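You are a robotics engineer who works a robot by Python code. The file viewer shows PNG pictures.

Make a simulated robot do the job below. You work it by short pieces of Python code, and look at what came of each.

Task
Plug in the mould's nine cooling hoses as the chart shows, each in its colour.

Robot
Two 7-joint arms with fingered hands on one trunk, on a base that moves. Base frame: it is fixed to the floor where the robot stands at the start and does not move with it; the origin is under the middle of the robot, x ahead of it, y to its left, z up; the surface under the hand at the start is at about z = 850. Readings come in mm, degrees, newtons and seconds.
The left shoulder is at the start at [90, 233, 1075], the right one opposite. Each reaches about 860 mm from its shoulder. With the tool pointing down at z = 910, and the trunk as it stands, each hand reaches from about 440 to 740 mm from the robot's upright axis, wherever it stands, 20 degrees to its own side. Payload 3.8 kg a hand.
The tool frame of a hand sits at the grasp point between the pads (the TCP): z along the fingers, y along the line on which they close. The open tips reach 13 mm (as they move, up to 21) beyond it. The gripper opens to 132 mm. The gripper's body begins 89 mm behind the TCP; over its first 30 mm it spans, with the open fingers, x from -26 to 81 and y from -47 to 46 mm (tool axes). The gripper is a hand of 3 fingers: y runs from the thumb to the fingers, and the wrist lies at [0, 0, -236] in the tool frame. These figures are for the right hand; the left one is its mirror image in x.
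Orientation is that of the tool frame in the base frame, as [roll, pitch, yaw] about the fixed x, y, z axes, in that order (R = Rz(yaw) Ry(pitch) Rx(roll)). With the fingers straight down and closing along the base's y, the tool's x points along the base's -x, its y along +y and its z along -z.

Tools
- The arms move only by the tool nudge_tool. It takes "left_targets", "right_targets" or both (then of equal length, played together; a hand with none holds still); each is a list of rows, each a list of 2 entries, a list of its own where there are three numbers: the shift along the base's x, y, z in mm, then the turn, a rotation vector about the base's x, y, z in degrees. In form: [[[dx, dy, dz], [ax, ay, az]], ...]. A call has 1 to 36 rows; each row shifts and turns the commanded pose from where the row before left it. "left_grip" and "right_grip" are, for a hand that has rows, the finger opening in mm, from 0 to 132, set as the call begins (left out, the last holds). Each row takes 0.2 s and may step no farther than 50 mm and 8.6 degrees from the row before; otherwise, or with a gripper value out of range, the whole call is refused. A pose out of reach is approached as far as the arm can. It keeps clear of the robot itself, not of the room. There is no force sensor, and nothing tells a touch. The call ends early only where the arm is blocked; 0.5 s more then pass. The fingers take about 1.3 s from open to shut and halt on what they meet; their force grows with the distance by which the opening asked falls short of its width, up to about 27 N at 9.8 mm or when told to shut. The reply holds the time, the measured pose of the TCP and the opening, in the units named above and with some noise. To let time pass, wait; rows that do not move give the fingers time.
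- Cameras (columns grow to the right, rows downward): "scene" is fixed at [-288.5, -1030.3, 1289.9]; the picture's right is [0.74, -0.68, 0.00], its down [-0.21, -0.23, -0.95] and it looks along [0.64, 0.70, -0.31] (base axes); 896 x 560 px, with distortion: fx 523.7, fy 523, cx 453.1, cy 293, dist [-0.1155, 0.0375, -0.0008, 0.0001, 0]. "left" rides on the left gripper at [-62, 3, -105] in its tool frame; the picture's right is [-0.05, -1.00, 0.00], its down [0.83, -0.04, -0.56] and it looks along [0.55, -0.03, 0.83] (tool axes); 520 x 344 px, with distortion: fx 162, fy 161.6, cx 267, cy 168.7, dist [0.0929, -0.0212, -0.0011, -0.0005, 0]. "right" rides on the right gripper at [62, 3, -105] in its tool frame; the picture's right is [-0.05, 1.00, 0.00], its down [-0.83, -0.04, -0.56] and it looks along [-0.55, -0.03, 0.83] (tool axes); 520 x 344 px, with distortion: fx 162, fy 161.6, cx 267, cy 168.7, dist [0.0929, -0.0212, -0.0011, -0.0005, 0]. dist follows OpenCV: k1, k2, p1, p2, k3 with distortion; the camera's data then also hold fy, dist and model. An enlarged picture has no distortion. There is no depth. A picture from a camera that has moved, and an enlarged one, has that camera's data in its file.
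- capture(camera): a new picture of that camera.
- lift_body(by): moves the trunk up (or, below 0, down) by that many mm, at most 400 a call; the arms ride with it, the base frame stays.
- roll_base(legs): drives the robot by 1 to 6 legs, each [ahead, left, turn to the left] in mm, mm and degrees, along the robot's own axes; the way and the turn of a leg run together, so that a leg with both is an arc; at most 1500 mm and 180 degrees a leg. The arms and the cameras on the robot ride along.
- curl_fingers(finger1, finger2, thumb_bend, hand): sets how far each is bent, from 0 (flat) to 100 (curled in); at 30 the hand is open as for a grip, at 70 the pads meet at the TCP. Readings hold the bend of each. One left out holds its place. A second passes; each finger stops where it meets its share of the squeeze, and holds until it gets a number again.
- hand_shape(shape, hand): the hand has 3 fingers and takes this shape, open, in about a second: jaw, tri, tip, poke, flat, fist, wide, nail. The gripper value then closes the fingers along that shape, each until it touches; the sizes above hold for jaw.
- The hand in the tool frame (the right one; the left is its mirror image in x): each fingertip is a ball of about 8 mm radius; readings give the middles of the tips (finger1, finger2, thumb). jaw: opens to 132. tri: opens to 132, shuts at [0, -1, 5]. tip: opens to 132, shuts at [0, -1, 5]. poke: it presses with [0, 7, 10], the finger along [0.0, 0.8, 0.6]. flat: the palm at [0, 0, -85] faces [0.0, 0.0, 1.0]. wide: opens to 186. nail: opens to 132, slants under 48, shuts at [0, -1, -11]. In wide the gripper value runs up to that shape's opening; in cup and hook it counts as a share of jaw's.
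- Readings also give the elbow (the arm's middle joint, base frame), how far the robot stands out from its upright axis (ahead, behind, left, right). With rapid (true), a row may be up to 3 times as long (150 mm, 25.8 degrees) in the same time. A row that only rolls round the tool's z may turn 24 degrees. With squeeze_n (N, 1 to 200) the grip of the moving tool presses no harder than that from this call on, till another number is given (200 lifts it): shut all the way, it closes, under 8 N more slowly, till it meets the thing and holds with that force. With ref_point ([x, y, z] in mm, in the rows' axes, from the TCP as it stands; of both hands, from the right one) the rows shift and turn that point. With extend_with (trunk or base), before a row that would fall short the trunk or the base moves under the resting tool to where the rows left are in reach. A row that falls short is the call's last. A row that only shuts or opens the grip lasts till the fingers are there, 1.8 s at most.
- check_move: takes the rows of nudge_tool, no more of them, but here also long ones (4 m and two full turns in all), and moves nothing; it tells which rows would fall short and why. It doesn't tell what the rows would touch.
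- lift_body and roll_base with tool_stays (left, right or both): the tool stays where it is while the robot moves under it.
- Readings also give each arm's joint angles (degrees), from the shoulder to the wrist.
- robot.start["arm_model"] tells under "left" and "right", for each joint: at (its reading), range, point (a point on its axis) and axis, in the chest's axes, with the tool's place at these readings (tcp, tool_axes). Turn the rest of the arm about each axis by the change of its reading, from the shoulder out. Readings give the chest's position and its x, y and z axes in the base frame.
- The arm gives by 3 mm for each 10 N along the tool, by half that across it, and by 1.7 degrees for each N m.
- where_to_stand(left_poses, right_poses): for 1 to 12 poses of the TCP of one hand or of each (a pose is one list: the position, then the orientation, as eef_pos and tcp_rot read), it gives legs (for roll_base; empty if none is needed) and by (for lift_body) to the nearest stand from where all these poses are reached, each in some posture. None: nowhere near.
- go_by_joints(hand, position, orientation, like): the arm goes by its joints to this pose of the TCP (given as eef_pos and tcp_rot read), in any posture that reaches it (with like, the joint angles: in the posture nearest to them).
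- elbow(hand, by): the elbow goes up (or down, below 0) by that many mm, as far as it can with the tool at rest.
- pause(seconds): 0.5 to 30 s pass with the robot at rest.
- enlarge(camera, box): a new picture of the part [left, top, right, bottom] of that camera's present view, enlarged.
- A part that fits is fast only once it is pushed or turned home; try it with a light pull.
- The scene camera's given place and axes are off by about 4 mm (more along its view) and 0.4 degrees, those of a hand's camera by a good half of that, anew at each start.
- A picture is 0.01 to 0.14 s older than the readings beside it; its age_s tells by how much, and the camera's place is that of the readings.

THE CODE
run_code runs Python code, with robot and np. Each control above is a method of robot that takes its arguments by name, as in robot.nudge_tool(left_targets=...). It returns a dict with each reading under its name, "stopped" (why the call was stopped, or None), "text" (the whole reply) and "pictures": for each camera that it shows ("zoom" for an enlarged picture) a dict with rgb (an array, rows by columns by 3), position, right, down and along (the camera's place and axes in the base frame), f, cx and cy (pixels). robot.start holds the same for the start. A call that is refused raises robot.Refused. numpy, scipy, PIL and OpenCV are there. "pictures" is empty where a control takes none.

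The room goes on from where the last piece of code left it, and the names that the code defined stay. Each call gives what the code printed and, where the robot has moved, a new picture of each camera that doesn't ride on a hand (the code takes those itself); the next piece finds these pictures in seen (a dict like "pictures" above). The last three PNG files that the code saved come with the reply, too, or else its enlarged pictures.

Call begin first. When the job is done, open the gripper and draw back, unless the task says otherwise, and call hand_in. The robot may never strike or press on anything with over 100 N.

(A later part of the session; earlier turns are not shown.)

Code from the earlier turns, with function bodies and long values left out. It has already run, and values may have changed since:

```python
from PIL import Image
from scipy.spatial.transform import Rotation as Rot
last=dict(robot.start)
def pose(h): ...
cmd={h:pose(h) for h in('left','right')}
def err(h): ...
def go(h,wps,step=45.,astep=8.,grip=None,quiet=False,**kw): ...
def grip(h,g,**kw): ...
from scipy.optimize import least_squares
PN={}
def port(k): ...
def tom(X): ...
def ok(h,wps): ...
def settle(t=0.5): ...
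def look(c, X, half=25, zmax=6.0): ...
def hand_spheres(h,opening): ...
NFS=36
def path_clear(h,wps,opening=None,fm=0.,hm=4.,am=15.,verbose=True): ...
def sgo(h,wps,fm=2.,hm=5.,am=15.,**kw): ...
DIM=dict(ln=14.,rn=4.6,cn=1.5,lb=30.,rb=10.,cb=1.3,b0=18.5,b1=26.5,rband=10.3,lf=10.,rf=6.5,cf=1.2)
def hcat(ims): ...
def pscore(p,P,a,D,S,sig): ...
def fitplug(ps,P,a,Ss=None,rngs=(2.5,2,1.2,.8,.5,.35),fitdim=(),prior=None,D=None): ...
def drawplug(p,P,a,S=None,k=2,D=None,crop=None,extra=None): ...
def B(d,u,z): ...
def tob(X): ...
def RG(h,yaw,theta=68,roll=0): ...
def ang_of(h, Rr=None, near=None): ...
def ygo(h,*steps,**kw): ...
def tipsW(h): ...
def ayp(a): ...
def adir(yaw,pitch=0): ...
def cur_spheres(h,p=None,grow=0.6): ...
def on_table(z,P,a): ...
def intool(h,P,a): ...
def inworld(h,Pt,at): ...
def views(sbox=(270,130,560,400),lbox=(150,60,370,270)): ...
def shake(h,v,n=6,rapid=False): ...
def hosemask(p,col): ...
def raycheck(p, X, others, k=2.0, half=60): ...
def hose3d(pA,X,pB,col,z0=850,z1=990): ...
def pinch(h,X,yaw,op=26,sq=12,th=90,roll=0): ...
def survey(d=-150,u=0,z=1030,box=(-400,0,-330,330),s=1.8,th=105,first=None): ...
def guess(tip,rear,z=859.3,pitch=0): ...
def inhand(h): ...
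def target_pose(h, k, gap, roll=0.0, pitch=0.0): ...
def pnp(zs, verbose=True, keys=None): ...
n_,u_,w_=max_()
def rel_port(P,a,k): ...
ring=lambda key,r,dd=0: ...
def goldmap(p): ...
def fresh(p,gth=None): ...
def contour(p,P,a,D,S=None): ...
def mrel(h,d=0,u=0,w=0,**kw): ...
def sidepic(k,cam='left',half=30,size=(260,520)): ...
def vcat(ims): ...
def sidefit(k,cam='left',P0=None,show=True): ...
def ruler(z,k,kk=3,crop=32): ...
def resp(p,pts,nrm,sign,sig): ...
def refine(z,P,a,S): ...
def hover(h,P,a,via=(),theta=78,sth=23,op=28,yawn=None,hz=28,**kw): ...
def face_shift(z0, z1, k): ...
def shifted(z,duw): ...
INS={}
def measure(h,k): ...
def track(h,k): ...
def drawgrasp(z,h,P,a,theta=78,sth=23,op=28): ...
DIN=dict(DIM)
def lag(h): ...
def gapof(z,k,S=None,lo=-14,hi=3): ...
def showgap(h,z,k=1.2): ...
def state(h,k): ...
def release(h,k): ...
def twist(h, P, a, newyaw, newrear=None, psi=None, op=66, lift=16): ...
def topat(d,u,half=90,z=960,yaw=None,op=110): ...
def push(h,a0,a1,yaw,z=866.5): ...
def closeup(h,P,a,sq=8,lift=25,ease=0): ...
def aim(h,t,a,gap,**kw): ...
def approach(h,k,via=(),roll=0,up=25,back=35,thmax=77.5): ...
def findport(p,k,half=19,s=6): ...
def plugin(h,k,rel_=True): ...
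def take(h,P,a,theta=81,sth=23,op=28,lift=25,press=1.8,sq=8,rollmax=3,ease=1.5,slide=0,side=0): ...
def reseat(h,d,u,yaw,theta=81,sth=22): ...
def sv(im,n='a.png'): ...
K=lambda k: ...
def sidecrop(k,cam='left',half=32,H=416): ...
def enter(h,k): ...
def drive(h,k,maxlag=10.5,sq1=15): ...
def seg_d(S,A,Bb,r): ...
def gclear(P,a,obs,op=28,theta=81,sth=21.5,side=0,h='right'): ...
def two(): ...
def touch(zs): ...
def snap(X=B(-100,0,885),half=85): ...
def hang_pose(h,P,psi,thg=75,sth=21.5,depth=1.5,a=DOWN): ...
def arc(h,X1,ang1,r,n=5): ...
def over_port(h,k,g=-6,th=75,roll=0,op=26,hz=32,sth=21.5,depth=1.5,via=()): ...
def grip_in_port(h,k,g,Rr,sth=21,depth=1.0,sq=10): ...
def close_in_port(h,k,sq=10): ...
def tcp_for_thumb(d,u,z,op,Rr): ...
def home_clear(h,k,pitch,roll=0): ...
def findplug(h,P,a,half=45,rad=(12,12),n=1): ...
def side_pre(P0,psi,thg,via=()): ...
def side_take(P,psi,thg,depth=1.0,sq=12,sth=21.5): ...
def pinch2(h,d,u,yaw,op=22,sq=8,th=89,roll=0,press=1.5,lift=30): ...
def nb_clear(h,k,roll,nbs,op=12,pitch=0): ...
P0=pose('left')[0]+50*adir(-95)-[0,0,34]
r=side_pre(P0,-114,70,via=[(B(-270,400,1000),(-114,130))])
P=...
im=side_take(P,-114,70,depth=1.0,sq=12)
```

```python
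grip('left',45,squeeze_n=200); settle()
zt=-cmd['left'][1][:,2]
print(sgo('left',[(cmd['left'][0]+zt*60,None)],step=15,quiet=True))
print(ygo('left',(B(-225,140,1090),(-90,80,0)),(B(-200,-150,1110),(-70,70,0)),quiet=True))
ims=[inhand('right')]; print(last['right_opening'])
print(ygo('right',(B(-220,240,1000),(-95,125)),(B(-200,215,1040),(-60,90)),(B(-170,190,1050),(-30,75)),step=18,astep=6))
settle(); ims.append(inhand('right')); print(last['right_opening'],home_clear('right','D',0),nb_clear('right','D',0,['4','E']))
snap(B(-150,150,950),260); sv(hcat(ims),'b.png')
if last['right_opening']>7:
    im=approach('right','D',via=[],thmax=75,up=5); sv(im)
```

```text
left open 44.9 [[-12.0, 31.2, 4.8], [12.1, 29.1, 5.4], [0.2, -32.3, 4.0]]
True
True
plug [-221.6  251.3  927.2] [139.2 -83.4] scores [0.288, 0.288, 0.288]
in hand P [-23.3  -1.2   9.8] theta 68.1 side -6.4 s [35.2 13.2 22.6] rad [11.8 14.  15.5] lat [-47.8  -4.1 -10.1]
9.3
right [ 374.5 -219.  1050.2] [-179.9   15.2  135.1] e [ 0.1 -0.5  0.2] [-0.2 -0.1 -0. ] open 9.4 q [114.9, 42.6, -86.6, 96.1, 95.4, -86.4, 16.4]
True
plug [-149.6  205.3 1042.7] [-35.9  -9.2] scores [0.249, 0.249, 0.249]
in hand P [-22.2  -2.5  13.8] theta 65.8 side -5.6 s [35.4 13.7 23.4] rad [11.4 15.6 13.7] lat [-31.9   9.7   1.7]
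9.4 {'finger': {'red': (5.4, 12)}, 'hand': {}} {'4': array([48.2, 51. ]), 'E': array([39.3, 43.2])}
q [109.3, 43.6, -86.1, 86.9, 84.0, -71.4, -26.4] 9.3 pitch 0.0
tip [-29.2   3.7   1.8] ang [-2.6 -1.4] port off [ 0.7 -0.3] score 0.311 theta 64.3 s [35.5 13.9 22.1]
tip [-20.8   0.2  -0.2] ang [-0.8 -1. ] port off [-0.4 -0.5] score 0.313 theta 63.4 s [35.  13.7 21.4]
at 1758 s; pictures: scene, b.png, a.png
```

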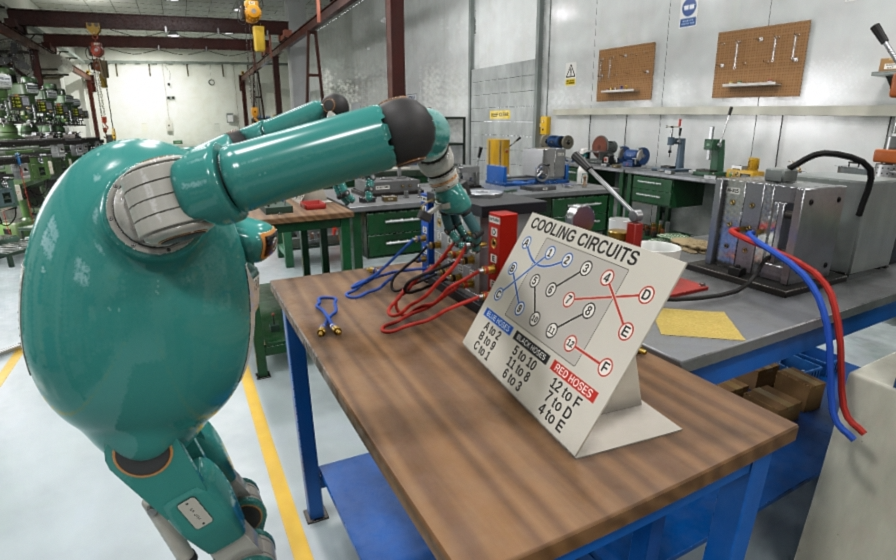

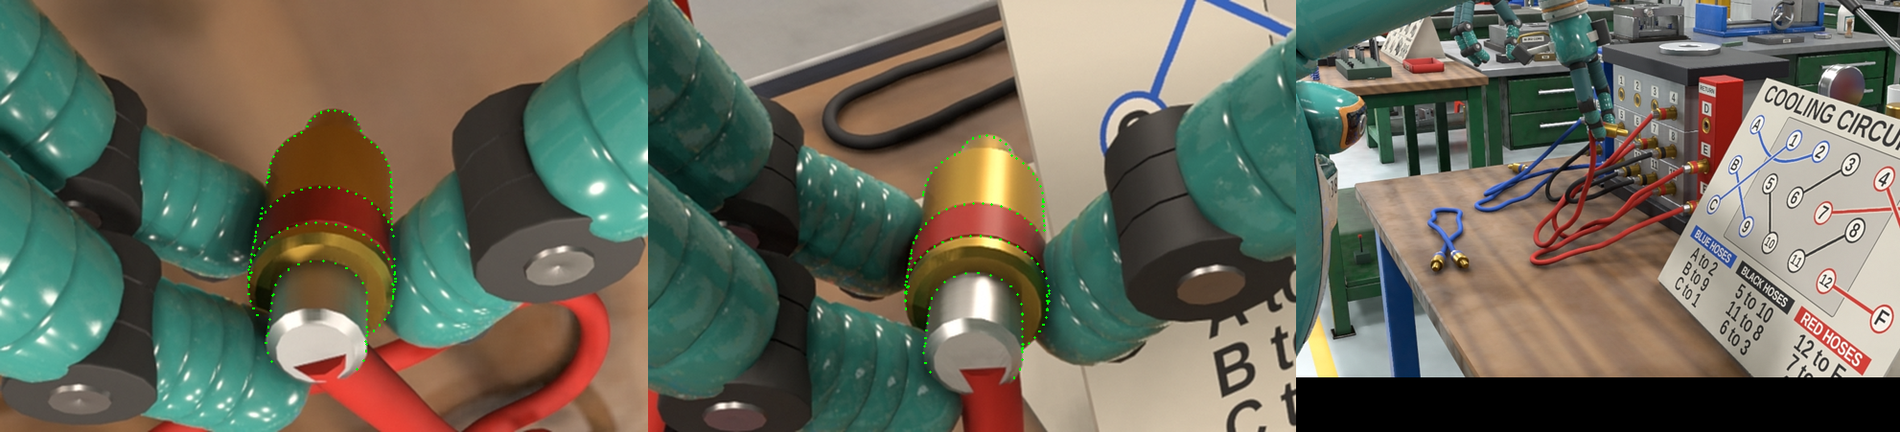

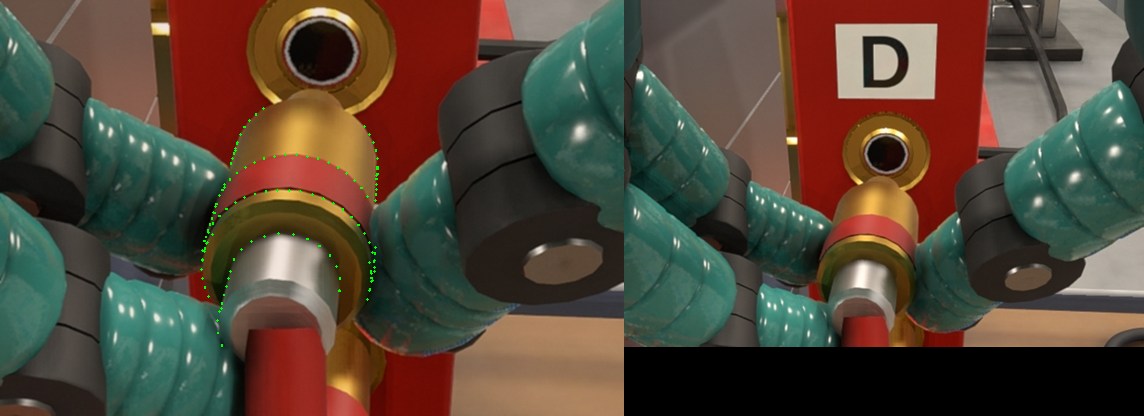

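```python
im=plugin('right','D'); sv(im)
```

```text
track tip [-3.7 -0.2 -0.8] ang [-0.7 -1. ] match 0.99
track tip [ 7.9 -0.9 -2.1] ang [-0.5 -1.2] match 0.91
  gap 1.6 tilt [-3.   0.5] 0.035 lag [0.2 0.8 2.1] open 7.6
NOT ENTERED
at 1761 s; pictures: scene, a.png
```

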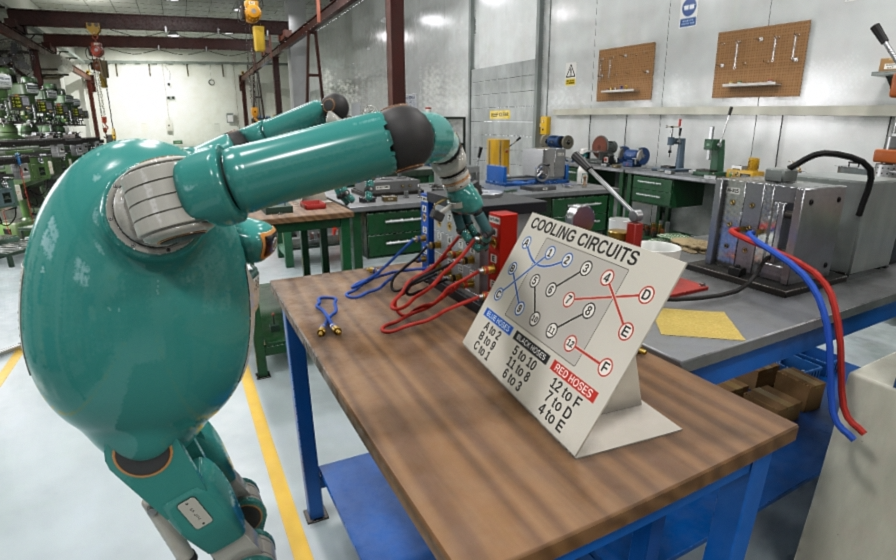

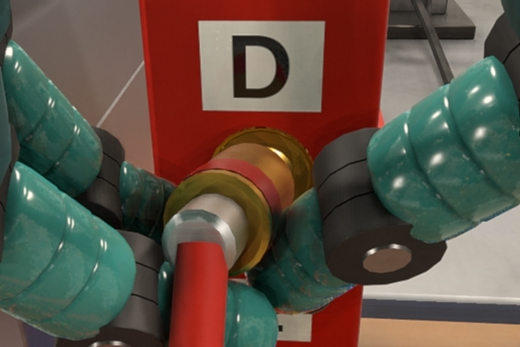

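```python
z=look('right',port('D')-20*n_+8*w_,35); S=cur_spheres('right')
best=[]
for pit in (-15,-25,-35):
    for yw in (-5,-15):
        a0=adir(yw,pit); P0=port('D')-14*a0+0*n_
        P2,a2=fitplug([z],P0,a0,Ss=[S],rngs=(5,4,3,2,1.2,.8,.5,.35)); best.append((pscore(z,P2,a2,DIM,S,1.0),P2,a2))
best.sort(key=lambda t:-t[0])
for s,P2,a2 in best[:4]: print(round(s,3),rel_port(P2,a2,'D'))
_,P2,a2=best[0]
ims=[drawplug(z,P2,a2,S,k=1.3).rotate(180),sidecrop('D',half=45),sidecrop('D','scene',half=45)]; sv(hcat(ims)); print(last['right_fingertips'],last['right_opening'])
```

```text
0.234 (array([3.1, 3.4, 6. ]), array([-12.,  -5.]))
0.233 (array([3.1, 3.4, 6. ]), array([-12.,  -5.]))
0.112 (array([-0.2,  3.4, -2.9]), array([ -2.2, -29.4]))
0.091 (array([ 18.5,  10.8, -11.3]), array([-37.9, -33.5]))
[[12.3, 3.5, 2.4], [-12.4, 13.5, 5.6], [-0.1, -7.8, 1.7]] 7.6
at 1761 s; pictures: a.png
```

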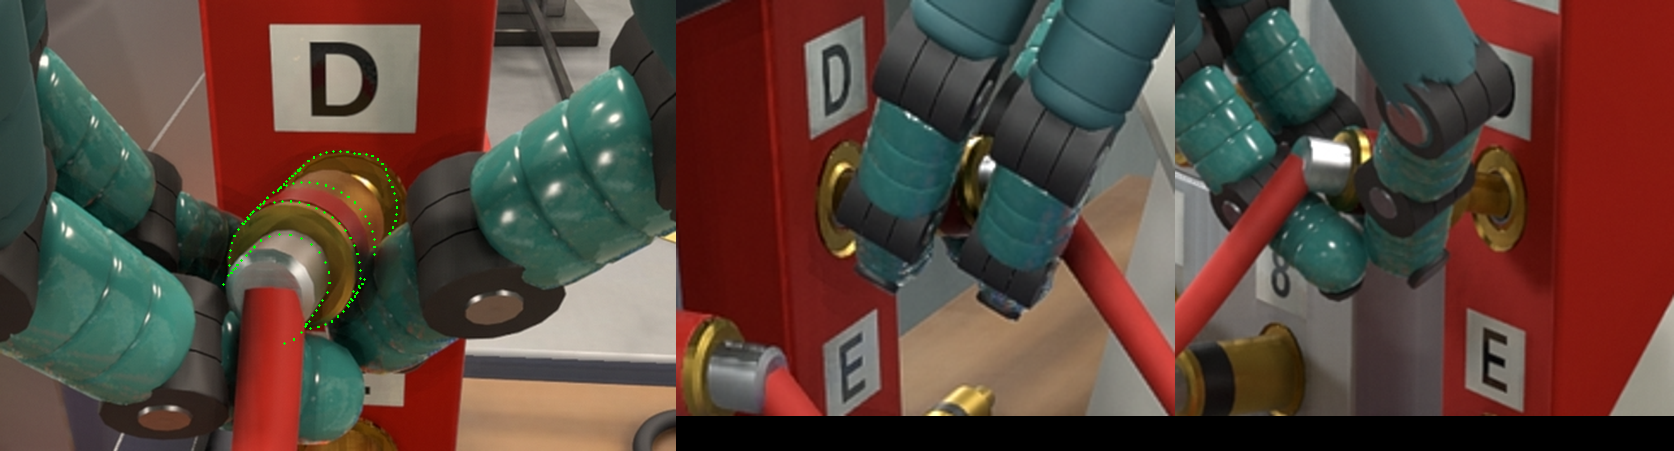

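```python
z=look('right',port('D')-20*n_+8*w_,35); sh,sc=face_shift(INS['z'],z,'D'); zz=shifted(z,sh); zz['rings']=True; print(sh,sc)
res=[]
for t in (0,2,4,6,8):
    for pit in np.arange(-34,1,3.):
        for yw in np.arange(-24,-3,3.):
            a0=adir(yw,pit); P0=port('D')+t*n_-14*a0; res.append((pscore(zz,P0,a0,DIM,S,2.0),t,pit,yw))
res.sort(key=lambda t:-t[0]); print(res[:6])
best=[]
for s,t,pit,yw in res[:5]:
    a0=adir(yw,pit); P0=port('D')+t*n_-14*a0; P2,a2=fitplug([zz],P0,a0,Ss=[S],rngs=(2,1.2,.8,.5,.35)); best.append((pscore(zz,P2,a2,DIM,S,1.0),P2,a2))
best.sort(key=lambda t:-t[0])
for s,P2,a2 in best: print(round(s,3),rel_port(P2,a2,'D'))
_,P2,a2=best[0]; zs=look('scene',port('D')-20*n_,30)
sv(hcat([drawplug(zz,P2,a2,S,k=1.6).rotate(180),drawplug(zs,P2,a2,S[:1],k=1.3)]))
```

```text
[0.  0.3] 0.90645075
[(np.float64(0.28064161468530835), 0, np.float64(-16.0), np.float64(-6.0)), (np.float64(0.2589448217614028), 0, np.float64(-13.0), np.float64(-9.0)), (np.float64(0.25785023897496845), 6, np.float64(-10.0), np.float64(-9.0)), (np.float64(0.24742746831089085), 4, np.float64(-10.0), np.float64(-9.0)), (np.float64(0.21260127829709177), 6, np.float64(-13.0), np.float64(-6.0)), (np.float64(0.20726179860377028), 2, np.float64(-13.0), np.float64(-9.0))]
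0.295 (array([ 2. , -0.5, -0.6]), array([ -6.5, -14.7]))
0.291 (array([ 2. , -1.8, -3.1]), array([ -4.7, -17.8]))
0.291 (array([ 2.3, -5.7, -7.5]), array([  0.7, -23.2]))
0.286 (array([ 1.8, -4.5, -6.6]), array([ -1. , -22.2]))
0.276 (array([ 2.5, -6.1, -8. ]), array([  1.2, -23.7]))
at 1761 s; pictures: a.png
```

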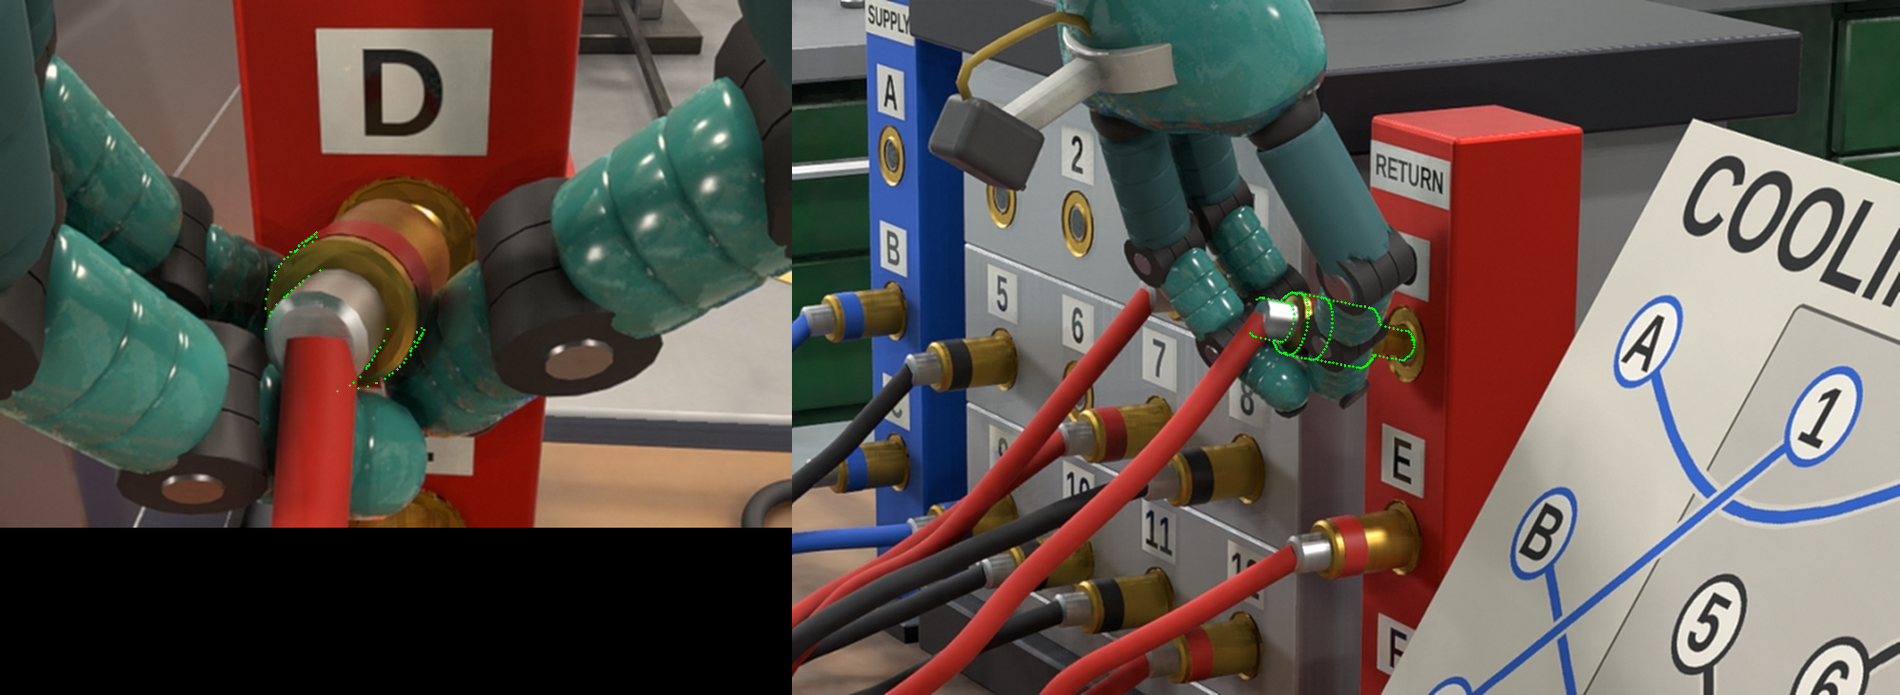

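```python
def infit(h,k,pits=np.arange(-20,10,3.),yws=np.arange(-15,10,3.),ts=(0,3,6,9,12)):
    z=look(h,port(k)-18*n_+6*w_,36); sh,sc=face_shift(INS['z'],z,k); zz=shifted(z,sh); S=cur_spheres(h); res=[]
    for t in ts:
        for pit in pits:
            for yw in yws:
                a0=adir(yw,pit); res.append((pscore(zz,port(k)+t*n_-14*a0,a0,DIN,S,2.0),t,pit,yw))
    res.sort(key=lambda t:-t[0]); best=[]
    pr=lambda P,a: (tom(P+14*a)[1:]-PN[k])/0.4
    for s,t,pit,yw in res[:4]:
        a0=adir(yw,pit); P2,a2=fitplug([zz],port(k)+t*n_-14*a0,a0,Ss=[S],D=DIN,prior=pr,rngs=(2,1.2,.8,.5,.35)); best.append((pscore(zz,P2,a2,DIN,S,1.0),P2,a2))
    best.sort(key=lambda t:-t[0]); print([(round(float(s),3),)+tuple(x.round(1).tolist() for x in rel_port(P2,a2,k)) for s,P2,a2 in best[:2]],'open',last[h+'_opening'])
    return best[0][1],best[0][2],drawplug(zz,best[0][1],best[0][2],S,k=1.3).rotate(180)
def pivot(h,X,a,frac=1.0,dn=0.):
    v=np.cross(a,n_); dR=Rot.from_rotvec(v*frac).as_matrix(); p=pose(h)[0]; dp=X+dR@(p-X)-p+dn*n_
    wps=[(cmd[h][0]+dp,dR@cmd[h][1])]
    return ok(h,wps) and path_clear(h,wps,None,0,4,10) and go(h,wps,step=3,astep=2.5,quiet=True)
P2,a2,im0=infit('right','D')
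print(pivot('right',port('D')+1*n_,adir(-7.5,-13),0.6,0.5)); settle()
P2,a2,im1=infit('right','D'); sv(hcat([im0,im1,sidecrop('D','scene',half=45)]))
```

```text
[(0.252, [2.3, -0.2, 0.1], [-7.0, -13.4]), (0.25, [2.4, -0.2, 0.1], [-7.1, -13.2])] open 7.6
True
[(0.249, [3.1, 0.1, 0.1], [-7.6, -17.5]), (0.248, [2.9, 0.1, 0.2], [-7.5, -17.5])] open 4.1
at 1763 s; pictures: scene, a.png
```

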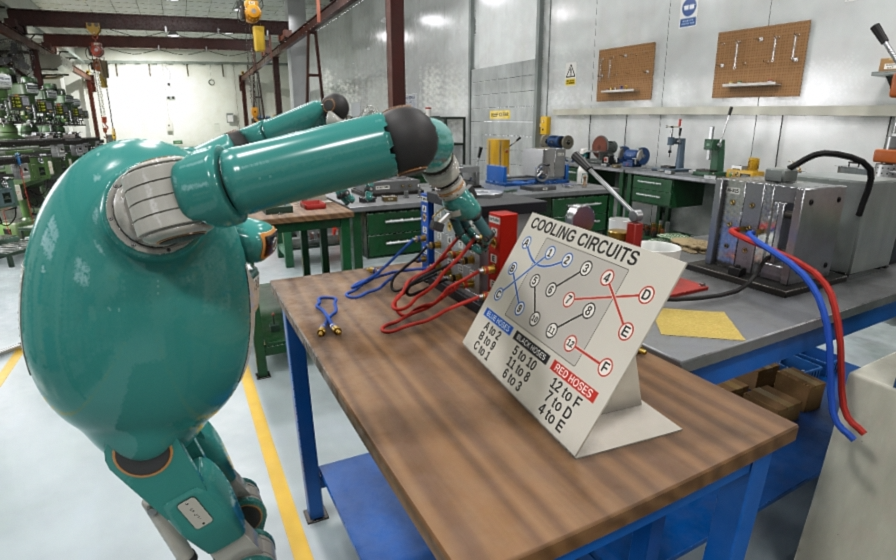

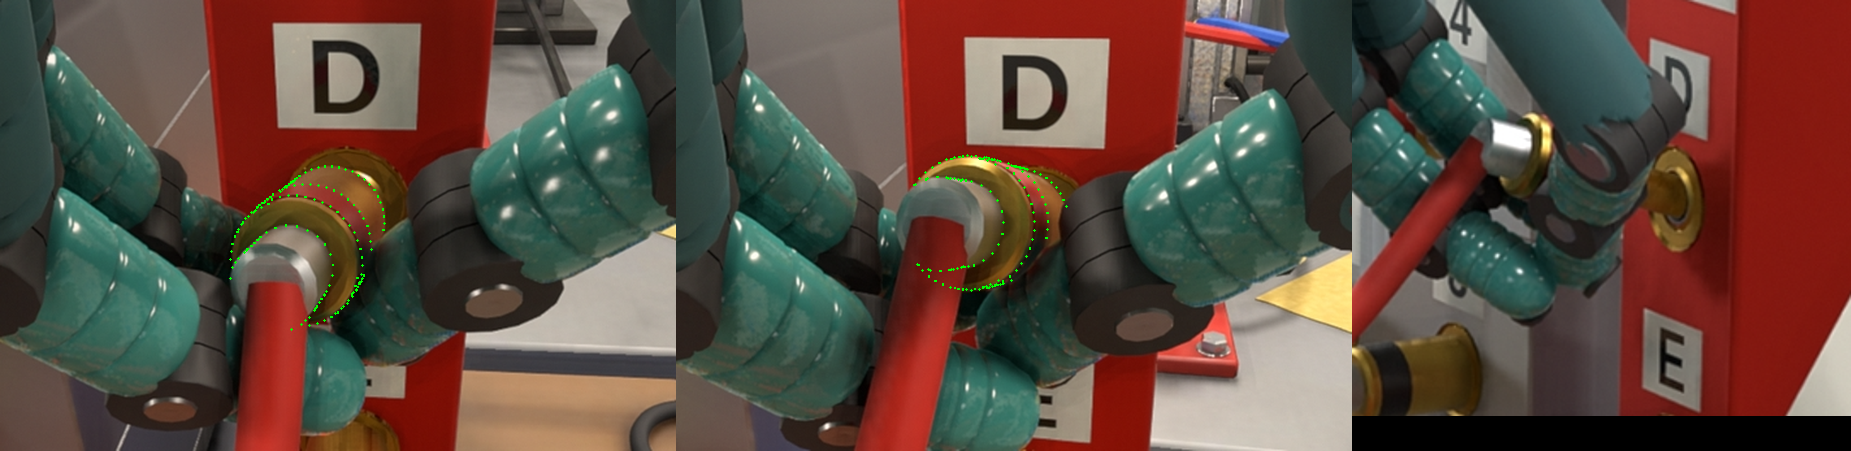

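```python
def cradle(h,X,dth,d,u,w):
    dR=Rot.from_rotvec(np.radians(dth)*-u_).as_matrix(); p=pose(h)[0]; dp=X+dR@(p-X)-p+d*n_+u*u_+w*w_
    wps=[(cmd[h][0]+dp,dR@cmd[h][1])]; print('to',ang_of(h,wps[0][1],near=0))
    return ok(h,wps) and path_clear(h,wps,None,0,4,10) and go(h,wps,step=2,astep=2.5,quiet=True)
print(ang_of('right',near=0),intool('right',P2,a2),last['right_fingertips'])
ims=[]
for i in range(2):
    print(cradle('right',P2-17*a2-6*w_,6,0.7,1.3,-4)); settle()
    P2,a2,im1=infit('right','D',pits=np.arange(-24,10,3.)); ims+= [im1,sidecrop('D','scene',half=40)]
    if rel_port(P2,a2,'D')[0][0]<1.5: break
sv(hcat(ims))
```

```text
in hand P [-21.4  -4.5   2. ] theta 41.7 side -18.8 s [22.   7.9 13.6] rad [26.4 15.5 16.2] lat [-71.  -37.9 -66.8]
[12.4 56.7 -1.6] (array([-21.4,  -4.5,   2. ]), array([-0.6, -0.3,  0.7])) [[12.0, 3.8, 2.1], [-11.2, 9.2, 5.3], [-0.3, -3.8, 0.5]]
to [12.5 62.5 -0.3]
True
[(0.279, [0.5, 1.2, 1.5], [4.1, -21.1]), (0.27, [0.3, -0.3, -0.6], [6.3, -23.9])] open 0.1
at 1765 s; pictures: scene, a.png
```

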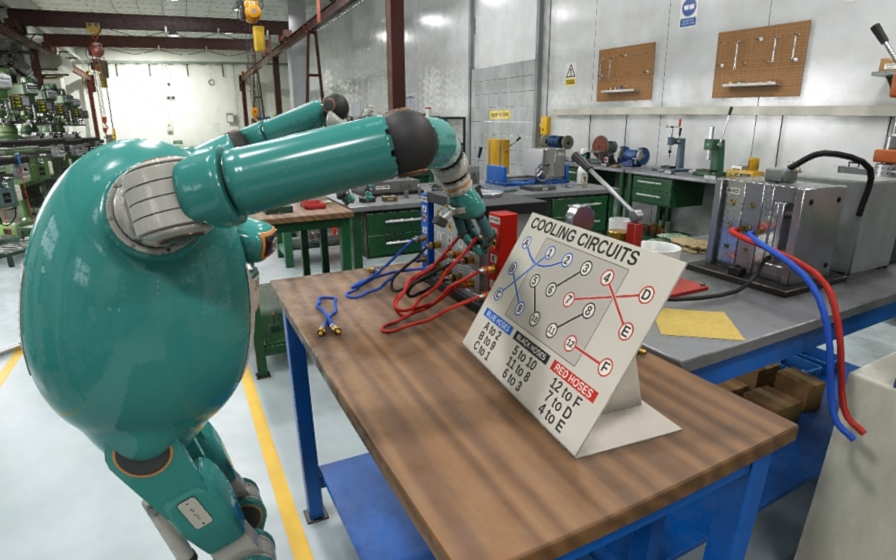

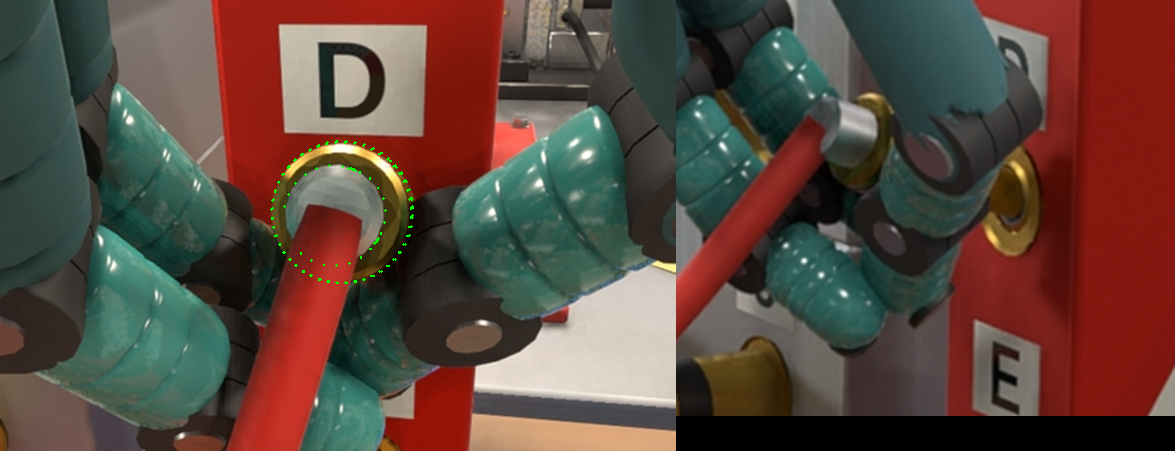

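```python
ims=[sidecrop('D','scene',half=40)]
mrel('right',0.5,0,-4,step=2); settle()
P2,a2,im1=infit('right','D',pits=np.arange(-28,5,3.)); ims+= [im1,sidecrop('D','scene',half=40)]
sv(hcat(ims)); ims=[]; snap(B(-130,130,950),130); ims.append(Image.fromarray(look('left',B(-130,130,950),130)['rgb']).rotate(180)); sv(hcat([i.resize((i.width*3//2,i.height*3//2)) for i in ims]),'b.png')
```

```text
[(0.283, [0.1, 0.5, 1.0], [3.7, -13.5]), (0.28, [1.5, 0.9, 4.6], [2.7, -7.4])] open 0.1
at 1766 s; pictures: scene, a.png, b.png
```

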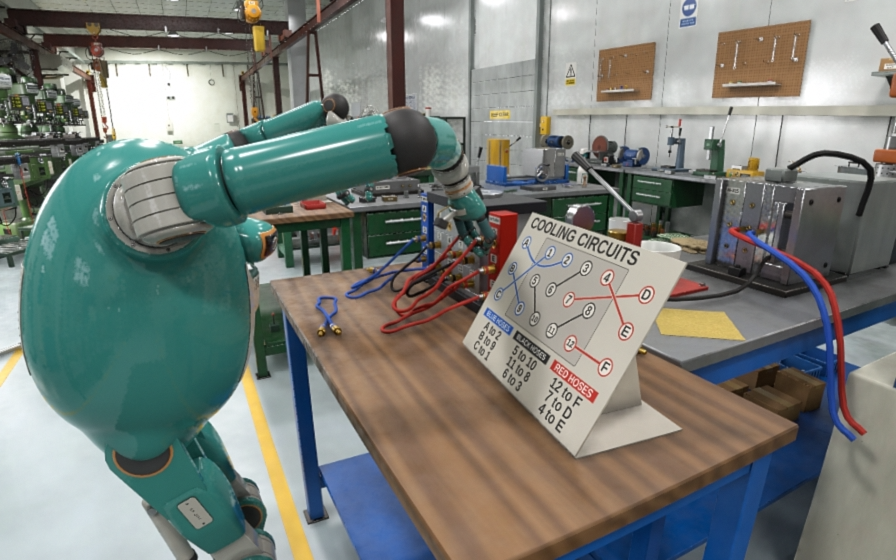

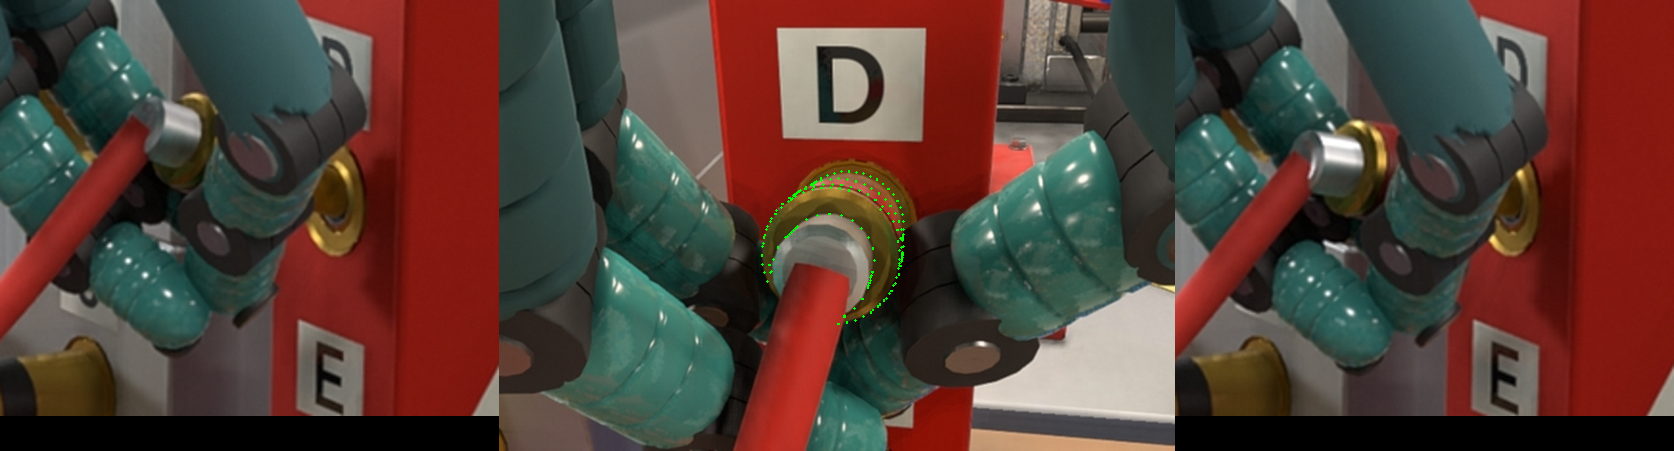

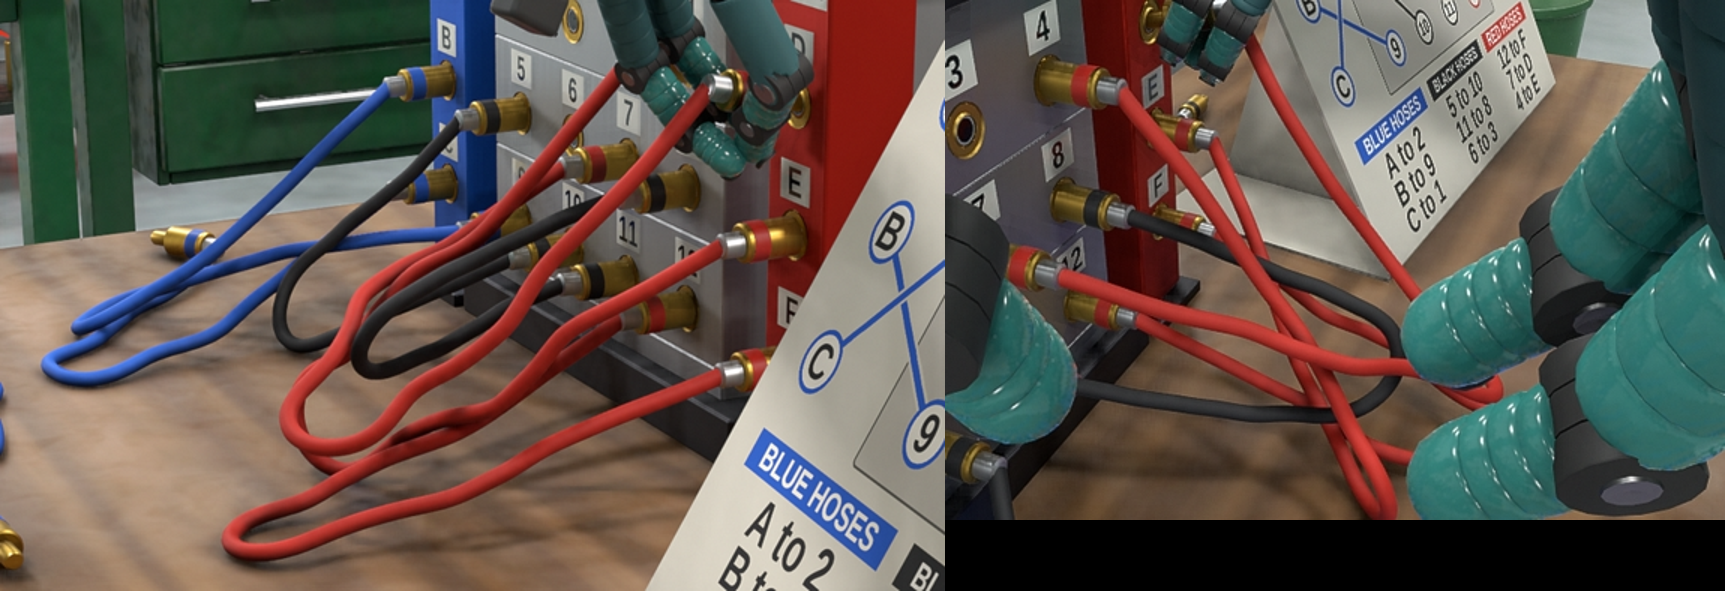

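```python
ims=[]
for d,u,w in ((2.5,-0.7,-2.5),(2.5,-0.5,-2.0)):
    mrel('right',d,u,w,step=1.5); settle()
    P2,a2,im1=infit('right','D',pits=np.arange(-20,8,3.)); ims+= [im1,sidecrop('D','scene',half=36)]
sv(hcat(ims))
```

```text
[(0.267, [1.1, 0.0, 0.1], [1.3, -8.5]), (0.267, [1.0, 0.0, 0.1], [1.3, -8.5])] open 0.1
[(0.271, [1.6, 0.3, 0.8], [0.8, -1.8]), (0.271, [1.6, 0.3, 0.7], [0.8, -1.8])] open 0.1
at 1769 s; pictures: scene, a.png
```

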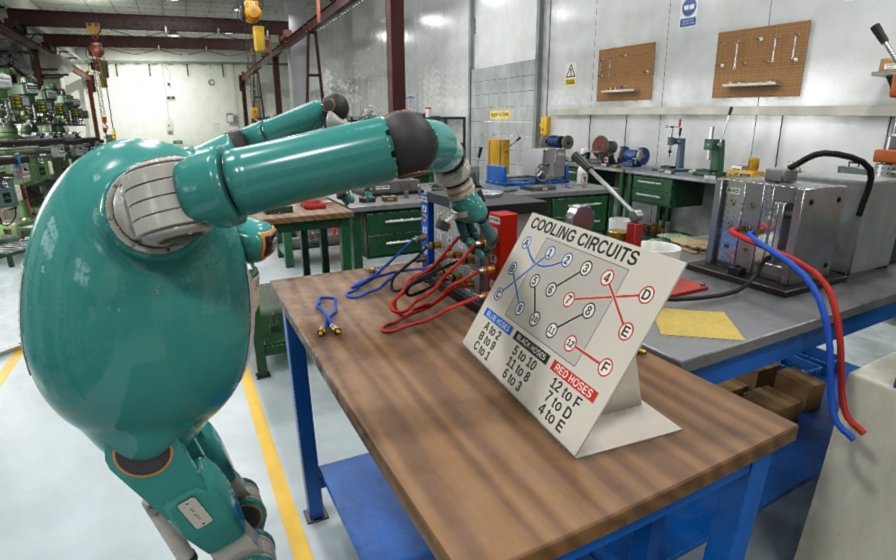

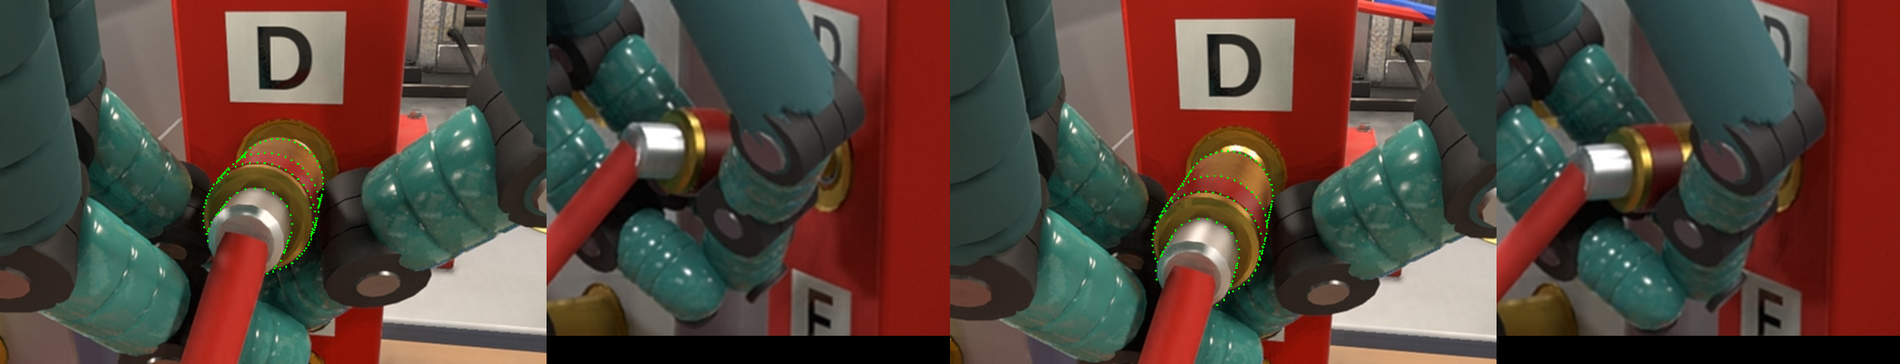

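```python
Pt,at=intool('right',P2,a2); print(ang_of('right',near=0),tom(pose('right')[0])-np.r_[0,PN['D']],last['right_fingertips'])
for op in (0,5,10,15): print(op); print(hand_spheres('right',op)[:NFS].round(1).tolist())
print({k:v for k,v in last.items() if 'bend' in k or 'finger' in k})
```

```text
in hand P [-17.7  -1.7 -11. ] theta 61.2 side -11.8 s [19.9 -1.4  8.8] rad [26.8 16.5 21.1] lat [-78.2 -68.3 -75.1]
[12.5 62.5 -0.3] [-23.1   1.3 -16.7] [[12.4, 2.8, 2.8], [-12.1, 3.1, 3.8], [0.6, -3.2, 2.6]]
0
[[12.0, 8.0, 4.5, 8.3], [12.0, 15.5, -3.8, 8.3], [12.0, 23.0, -12.0, 8.3], [12.0, 23.0, -12.0, 10.5], [12.0, 23.0, -12.0, 9.5], [12.0, 31.5, -26.0, 9.5], [12.0, 40.0, -40.0, 9.5], [12.0, 40.0, -40.0, 12.5], [12.0, 40.0, -40.0, 11.5], [12.0, 36.7, -56.0, 11.5], [12.0, 33.3, -72.0, 11.5], [12.0, 30.0, -88.0, 11.5], [-12.0, 8.0, 4.5, 8.3], [-12.0, 15.5, -3.8, 8.3], [-12.0, 23.0, -12.0, 8.3], [-12.0, 23.0, -12.0, 10.5], [-12.0, 23.0, -12.0, 9.5], [-12.0, 31.5, -26.0, 9.5], [-12.0, 40.0, -40.0, 9.5], [-12.0, 40.0, -40.0, 12.5], [-12.0, 40.0, -40.0, 11.5], [-12.0, 36.7, -56.0, 11.5], [-12.0, 33.3, -72.0, 11.5], [-12.0, 30.0, -88.0, 11.5], [0.0, -8.0, 4.5, 8.3], [0.0, -15.5, -3.8, 8.3], [0.0, -23.0, -12.0, 8.3], [0.0, -23.0, -12.0, 10.5], [0.0, -23.0, -12.0, 9.5], [0.0, -31.5, -26.0, 9.5], [0.0, -40.0, -40.0, 9.5], [0.0, -40.0, -40.0, 12.5], [0.0, -40.0, -40.0, 11.5], [0.0, -36.7, -56.0, 11.5], [0.0, -33.3, -72.0, 11.5], [0.0, -30.0, -88.0, 11.5]]
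5
[[12.0, 10.5, 4.5, 8.3], [12.0, 17.8, -3.8, 8.3], [12.0, 25.0, -12.0, 8.3], [12.0, 25.0, -12.0, 10.5], [12.0, 25.0, -12.0, 9.5], [12.0, 33.2, -26.0, 9.5], [12.0, 41.2, -40.0, 9.5], [12.0, 41.2, -40.0, 12.5], [12.0, 41.2, -40.0, 11.5], [12.0, 37.5, -56.0, 11.5], [12.0, 33.8, -72.0, 11.5], [12.0, 30.0, -88.0, 11.5], [-12.0, 10.5, 4.5, 8.3], [-12.0, 17.8, -3.8, 8.3], [-12.0, 25.0, -12.0, 8.3], [-12.0, 25.0, -12.0, 10.5], [-12.0, 25.0, -12.0, 9.5], [-12.0, 33.2, -26.0, 9.5], [-12.0, 41.2, -40.0, 9.5], [-12.0, 41.2, -40.0, 12.5], [-12.0, 41.2, -40.0, 11.5], [-12.0, 37.5, -56.0, 11.5], [-12.0, 33.8, -72.0, 11.5], [-12.0, 30.0, -88.0, 11.5], [0.0, -10.5, 4.5, 8.3], [0.0, -17.8, -3.8, 8.3], [0.0, -25.0, -12.0, 8.3], [0.0, -25.0, -12.0, 10.5], [0.0, -25.0, -12.0, 9.5], [0.0, -33.2, -26.0, 9.5], [0.0, -41.2, -40.0, 9.5], [0.0, -41.2, -40.0, 12.5], [0.0, -41.2, -40.0, 11.5], [0.0, -37.5, -56.0, 11.5], [0.0, -33.8, -72.0, 11.5], [0.0, -30.0, -88.0, 11.5]]
10
[[12.0, 13.0, 4.5, 8.3], [12.0, 20.0, -3.8, 8.3], [12.0, 27.1, -12.0, 8.3], [12.0, 27.1, -12.0, 10.5], [12.0, 27.1, -12.0, 9.5], [12.0, 34.8, -26.0, 9.5], [12.0, 42.5, -40.0, 9.5], [12.0, 42.5, -40.0, 12.5], [12.0, 42.5, -40.0, 11.5], [12.0, 38.3, -56.0, 11.5], [12.0, 34.2, -72.0, 11.5], [12.0, 30.0, -88.0, 11.5], [-12.0, 13.0, 4.5, 8.3], [-12.0, 20.0, -3.8, 8.3], [-12.0, 27.1, -12.0, 8.3], [-12.0, 27.1, -12.0, 10.5], [-12.0, 27.1, -12.0, 9.5], [-12.0, 34.8, -26.0, 9.5], [-12.0, 42.5, -40.0, 9.5], [-12.0, 42.5, -40.0, 12.5], [-12.0, 42.5, -40.0, 11.5], [-12.0, 38.3, -56.0, 11.5], [-12.0, 34.2, -72.0, 11.5], [-12.0, 30.0, -88.0, 11.5], [0.0, -13.0, 4.5, 8.3], [0.0, -20.0, -3.8, 8.3], [0.0, -27.1, -12.0, 8.3], [0.0, -27.1, -12.0, 10.5], [0.0, -27.1, -12.0, 9.5], [0.0, -34.8, -26.0, 9.5], [0.0, -42.5, -40.0, 9.5], [0.0, -42.5, -40.0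, 12.5], [0.0, -42.5, -40.0, 11.5], [0.0, -38.3, -56.0, 11.5], [0.0, -34.2, -72.0, 11.5], [0.0, -30.0, -88.0, 11.5]]
15
[[12.0, 15.5, 4.5, 8.3], [12.0, 22.3, -3.8, 8.3], [12.0, 29.2, -12.0, 8.3], [12.0, 29.2, -12.0, 10.5], [12.0, 29.2, -12.0, 9.5], [12.0, 36.4, -26.0, 9.5], [12.0, 43.8, -40.0, 9.5], [12.0, 43.8, -40.0, 12.5], [12.0, 43.8, -40.0, 11.5], [12.0, 39.2, -56.0, 11.5], [12.0, 34.6, -72.0, 11.5], [12.0, 30.0, -88.0, 11.5], [-12.0, 15.5, 4.5, 8.3], [-12.0, 22.3, -3.8, 8.3], [-12.0, 29.2, -12.0, 8.3], [-12.0, 29.2, -12.0, 10.5], [-12.0, 29.2, -12.0, 9.5], [-12.0, 36.4, -26.0, 9.5], [-12.0, 43.8, -40.0, 9.5], [-12.0, 43.8, -40.0, 12.5], [-12.0, 43.8, -40.0, 11.5], [-12.0, 39.2, -56.0, 11.5], [-12.0, 34.6, -72.0, 11.5], [-12.0, 30.0, -88.0, 11.5], [0.0, -15.5, 4.5, 8.3], [0.0, -22.3, -3.8, 8.3], [0.0, -29.2, -12.0, 8.3], [0.0, -29.2, -12.0, 10.5], [0.0, -29.2, -12.0, 9.5], [0.0, -36.4, -26.0, 9.5], [0.0, -43.8, -40.0, 9.5], [0.0, -43.8, -40.0, 12.5], [0.0, -43.8, -40.0, 11.5], [0.0, -39.2, -56.0, 11.5], [0.0, -34.6, -72.0, 11.5], [0.0, -30.0, -88.0, 11.5]]
{'left_bend': [56.0, 56.0, 56.0], 'left_fingertips': [[-11.3, 29.9, 6.2], [11.4, 30.7, 4.5], [0.2, -32.3, 4.0]], 'right_bend': [72.0, 72.0, 73.0], 'right_fingertips': [[12.4, 2.8, 2.8], [-12.1, 3.1, 3.8], [0.6, -3.2, 2.6]]}
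at 1769 s; pictures: none, as the robot has not moved
```

```python
def links(T):
    T=np.array(T,float); out=[]
    for t,sy in zip(T,(1,1,-1)):
        y=abs(t[1]); j3=np.array([t[0],sy*(y+15+max(0,8-y)*0.25-0.18*max(0,y-8)),-12.]); out.append((t,j3))
    return out
def segseg(a0,a1,b0,b1):
    ts=np.linspace(0,1,41); A=a0+ts[:,None]*(a1-a0); v=b1-b0; t=np.clip((A-b0)@v/(v@v),0,1); D=np.linalg.norm(A-(b0+t[:,None]*v),axis=1); i=D.argmin(); return D[i],ts[i],t[i]*np.linalg.norm(v)
def contacts(Pt,at,T): return np.array([segseg(t,j,Pt,Pt-38*at) for t,j in links(T)])
TT=np.array(last['right_fingertips']); print(contacts(Pt,at,TT).round(1))
# scene check of the depth, with E as the gauge
zs=look('scene',port('D')-25*n_-30*w_,55); zs['rings']=True
PE,aE=fitplug([zs],port('E'),n_,Ss=[S[:1]],D=DIN,prior=lambda P,a:np.r_[np.array(ayp(a))/0.5,(P-port('E'))@zs['along']/0.2],rngs=(4,2.5,1.5,.8,.5)); off=PE-port('E'); print('scene off',off)
sv(hcat([drawplug(zs,PE,aE,S[:1],k=1.3),drawplug(zs,P2+off,a2,S[:1],k=1.3)]))
```

```text
[[20.3  0.9 29.4]
 [14.9  0.4  2.5]
 [18.8  0.4 10.4]]
scene off [ 0.4 -0.2  0.3]
at 1769 s; pictures: a.png
```

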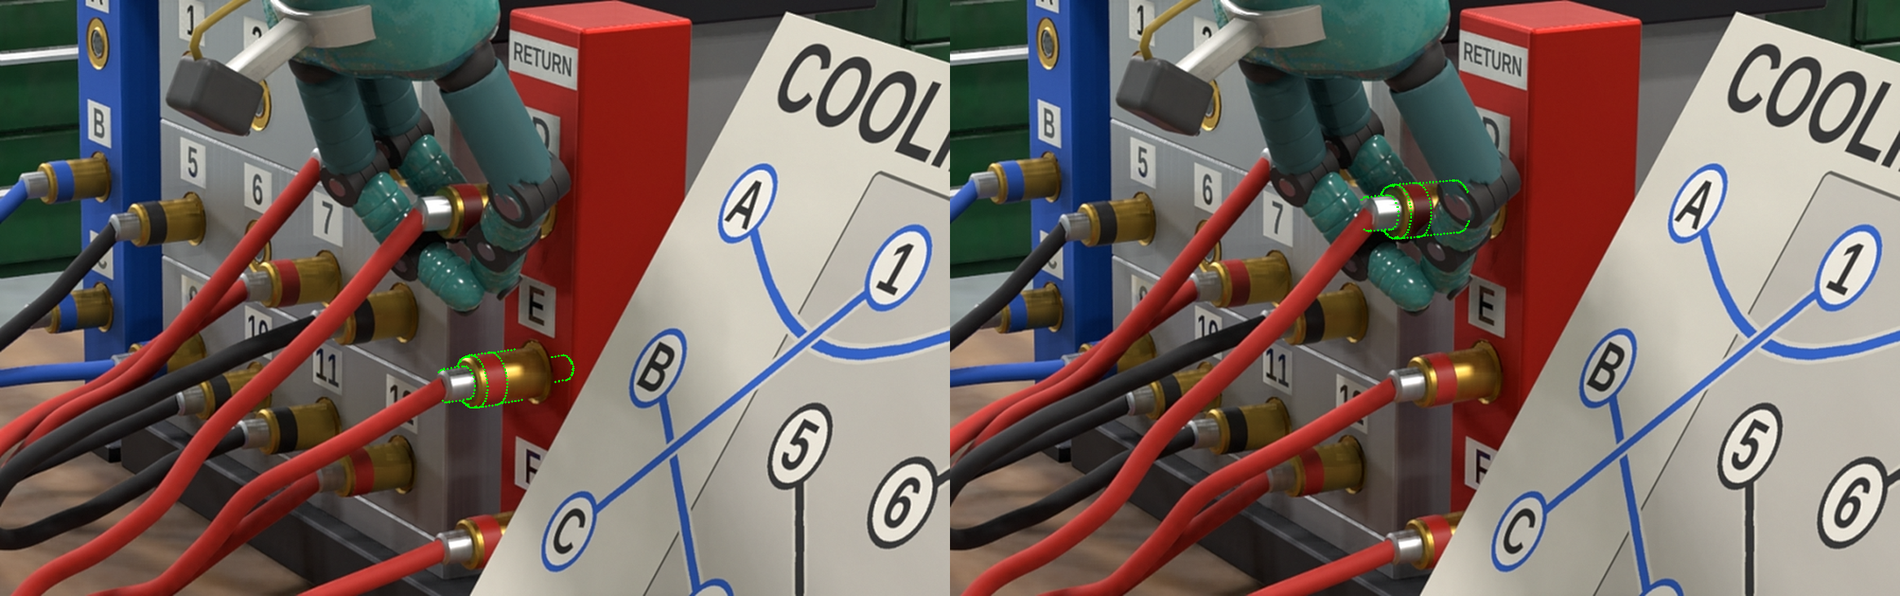

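```python
def cradle_pose(P,a,th,psi,sthumb,T,dn=(14.9,14.9,18.8)):
    Rr=RG('right',psi,th,0)
    def f(x):
        p=P+x[0]*n_+x[1]*u_+x[2]*w_; c=contacts((P-p)@Rr,a@Rr,T)
        return [c[2,0]-dn[2],min(c[1,0]-dn[1],c[0,0]-dn[0]+np.clip(c[0,2]-28,0,3.5)),(c[2,2]-sthumb)*0.3]
    r=least_squares(f,[-14,0,-16.],diff_step=1e-2); x=r.x; p=P+x[0]*n_+x[1]*u_+x[2]*w_
    return p,Rr,contacts((P-p)@Rr,a@Rr,T)
Pax=P2.copy(); aax=adir(0,-1)
plan=[]
for th,psi,s in ((62.5,12.5,10.4),(68,9,11.5),(74,6,13),(80,3,14.5)):
    p,Rr,c=cradle_pose(Pax,aax,th,psi,s,TT); plan.append((p,Rr)); print(th,tom(p)-np.r_[0,PN['D']],c.round(1).tolist())
e0=cmd['right'][0]-plan[0][0]; print('offset',e0,err('right'))
print(path_clear('right',[(p+e0,R_) for p,R_ in plan[1:]]+[(plan[-1][0]+e0+6*n_,None)],0,0,4,10))
```

```text
62.5 [-23.    1.1 -16.8] [[19.8, 0.9, 29.9], [14.9, 0.4, 2.9], [18.8, 0.4, 10.4]]
68 [-23.8   1.6 -16.7] [[19.1, 0.8, 28.5], [14.9, 0.4, 2.8], [18.8, 0.4, 11.5]]
74 [-25.1   2.2 -16.5] [[18.0, 0.8, 28.3], [14.9, 0.5, 3.1], [18.8, 0.4, 13.0]]
80 [-26.4   2.6 -16.3] [[17.0, 0.7, 28.1], [14.9, 0.6, 3.5], [18.8, 0.4, 14.5]]
offset [-0.   0.7  1.7] (array([-0.1, -0.8, -1.6]), array([-0. , -0.1,  0.1]))
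CLEARANCE {'finger': (-0.8, 'red'), 'hand': (9.7, 'top'), 'arm': (127.1, 'top')}
False
at 1769 s; pictures: none, as the robot has not moved
```

```python
ims=[]
for i,(th,psi,s) in enumerate(((68,12.5,11.5),(73,12.5,12.8),(78,12,14.2))):
    p,Rr,c=cradle_pose(Pax,aax,th,psi,s,TT); print(th,c.round(1).tolist())
    w=[(p+e0+(i+1)*1.0*n_,Rr)]
    if not (ok('right',w) and path_clear('right',w,0,-0.5,4,10)): break
    go('right',w,step=1.5,astep=2,quiet=True); settle()
    P2,a2,im1=infit('right','D',pits=np.arange(-12,13,3.),yws=np.arange(-9,10,3.)); ims+= [im1]; print(tom(pose('right')[0])-np.r_[0,PN['D']])
    t,an=rel_port(P2,a2,'D')
    if t[0]<0.5 or abs(an).max()>7: break
ims.append(sidecrop('D','scene',half=36)); sv(hcat(ims))
```

```text
68 [[18.0, 0.9, 30.7], [14.9, 0.4, 4.2], [18.8, 0.4, 11.5]]
[(0.258, [1.0, 0.7, 1.2], [0.5, -1.4]), (0.258, [1.0, 0.7, 1.2], [0.5, -1.4])] open 0.1
[-24.1   1.8 -15.3]
73 [[16.4, 0.8, 31.4], [14.9, 0.5, 5.6], [18.8, 0.4, 12.8]]
[(0.243, [0.4, 0.1, 0.5], [1.6, -2.9]), (0.243, [0.4, 0.2, 0.7], [1.5, -2.6])] open 0.1
[-25.9   2.2 -15.9]
at 1773 s; pictures: scene, a.png
```

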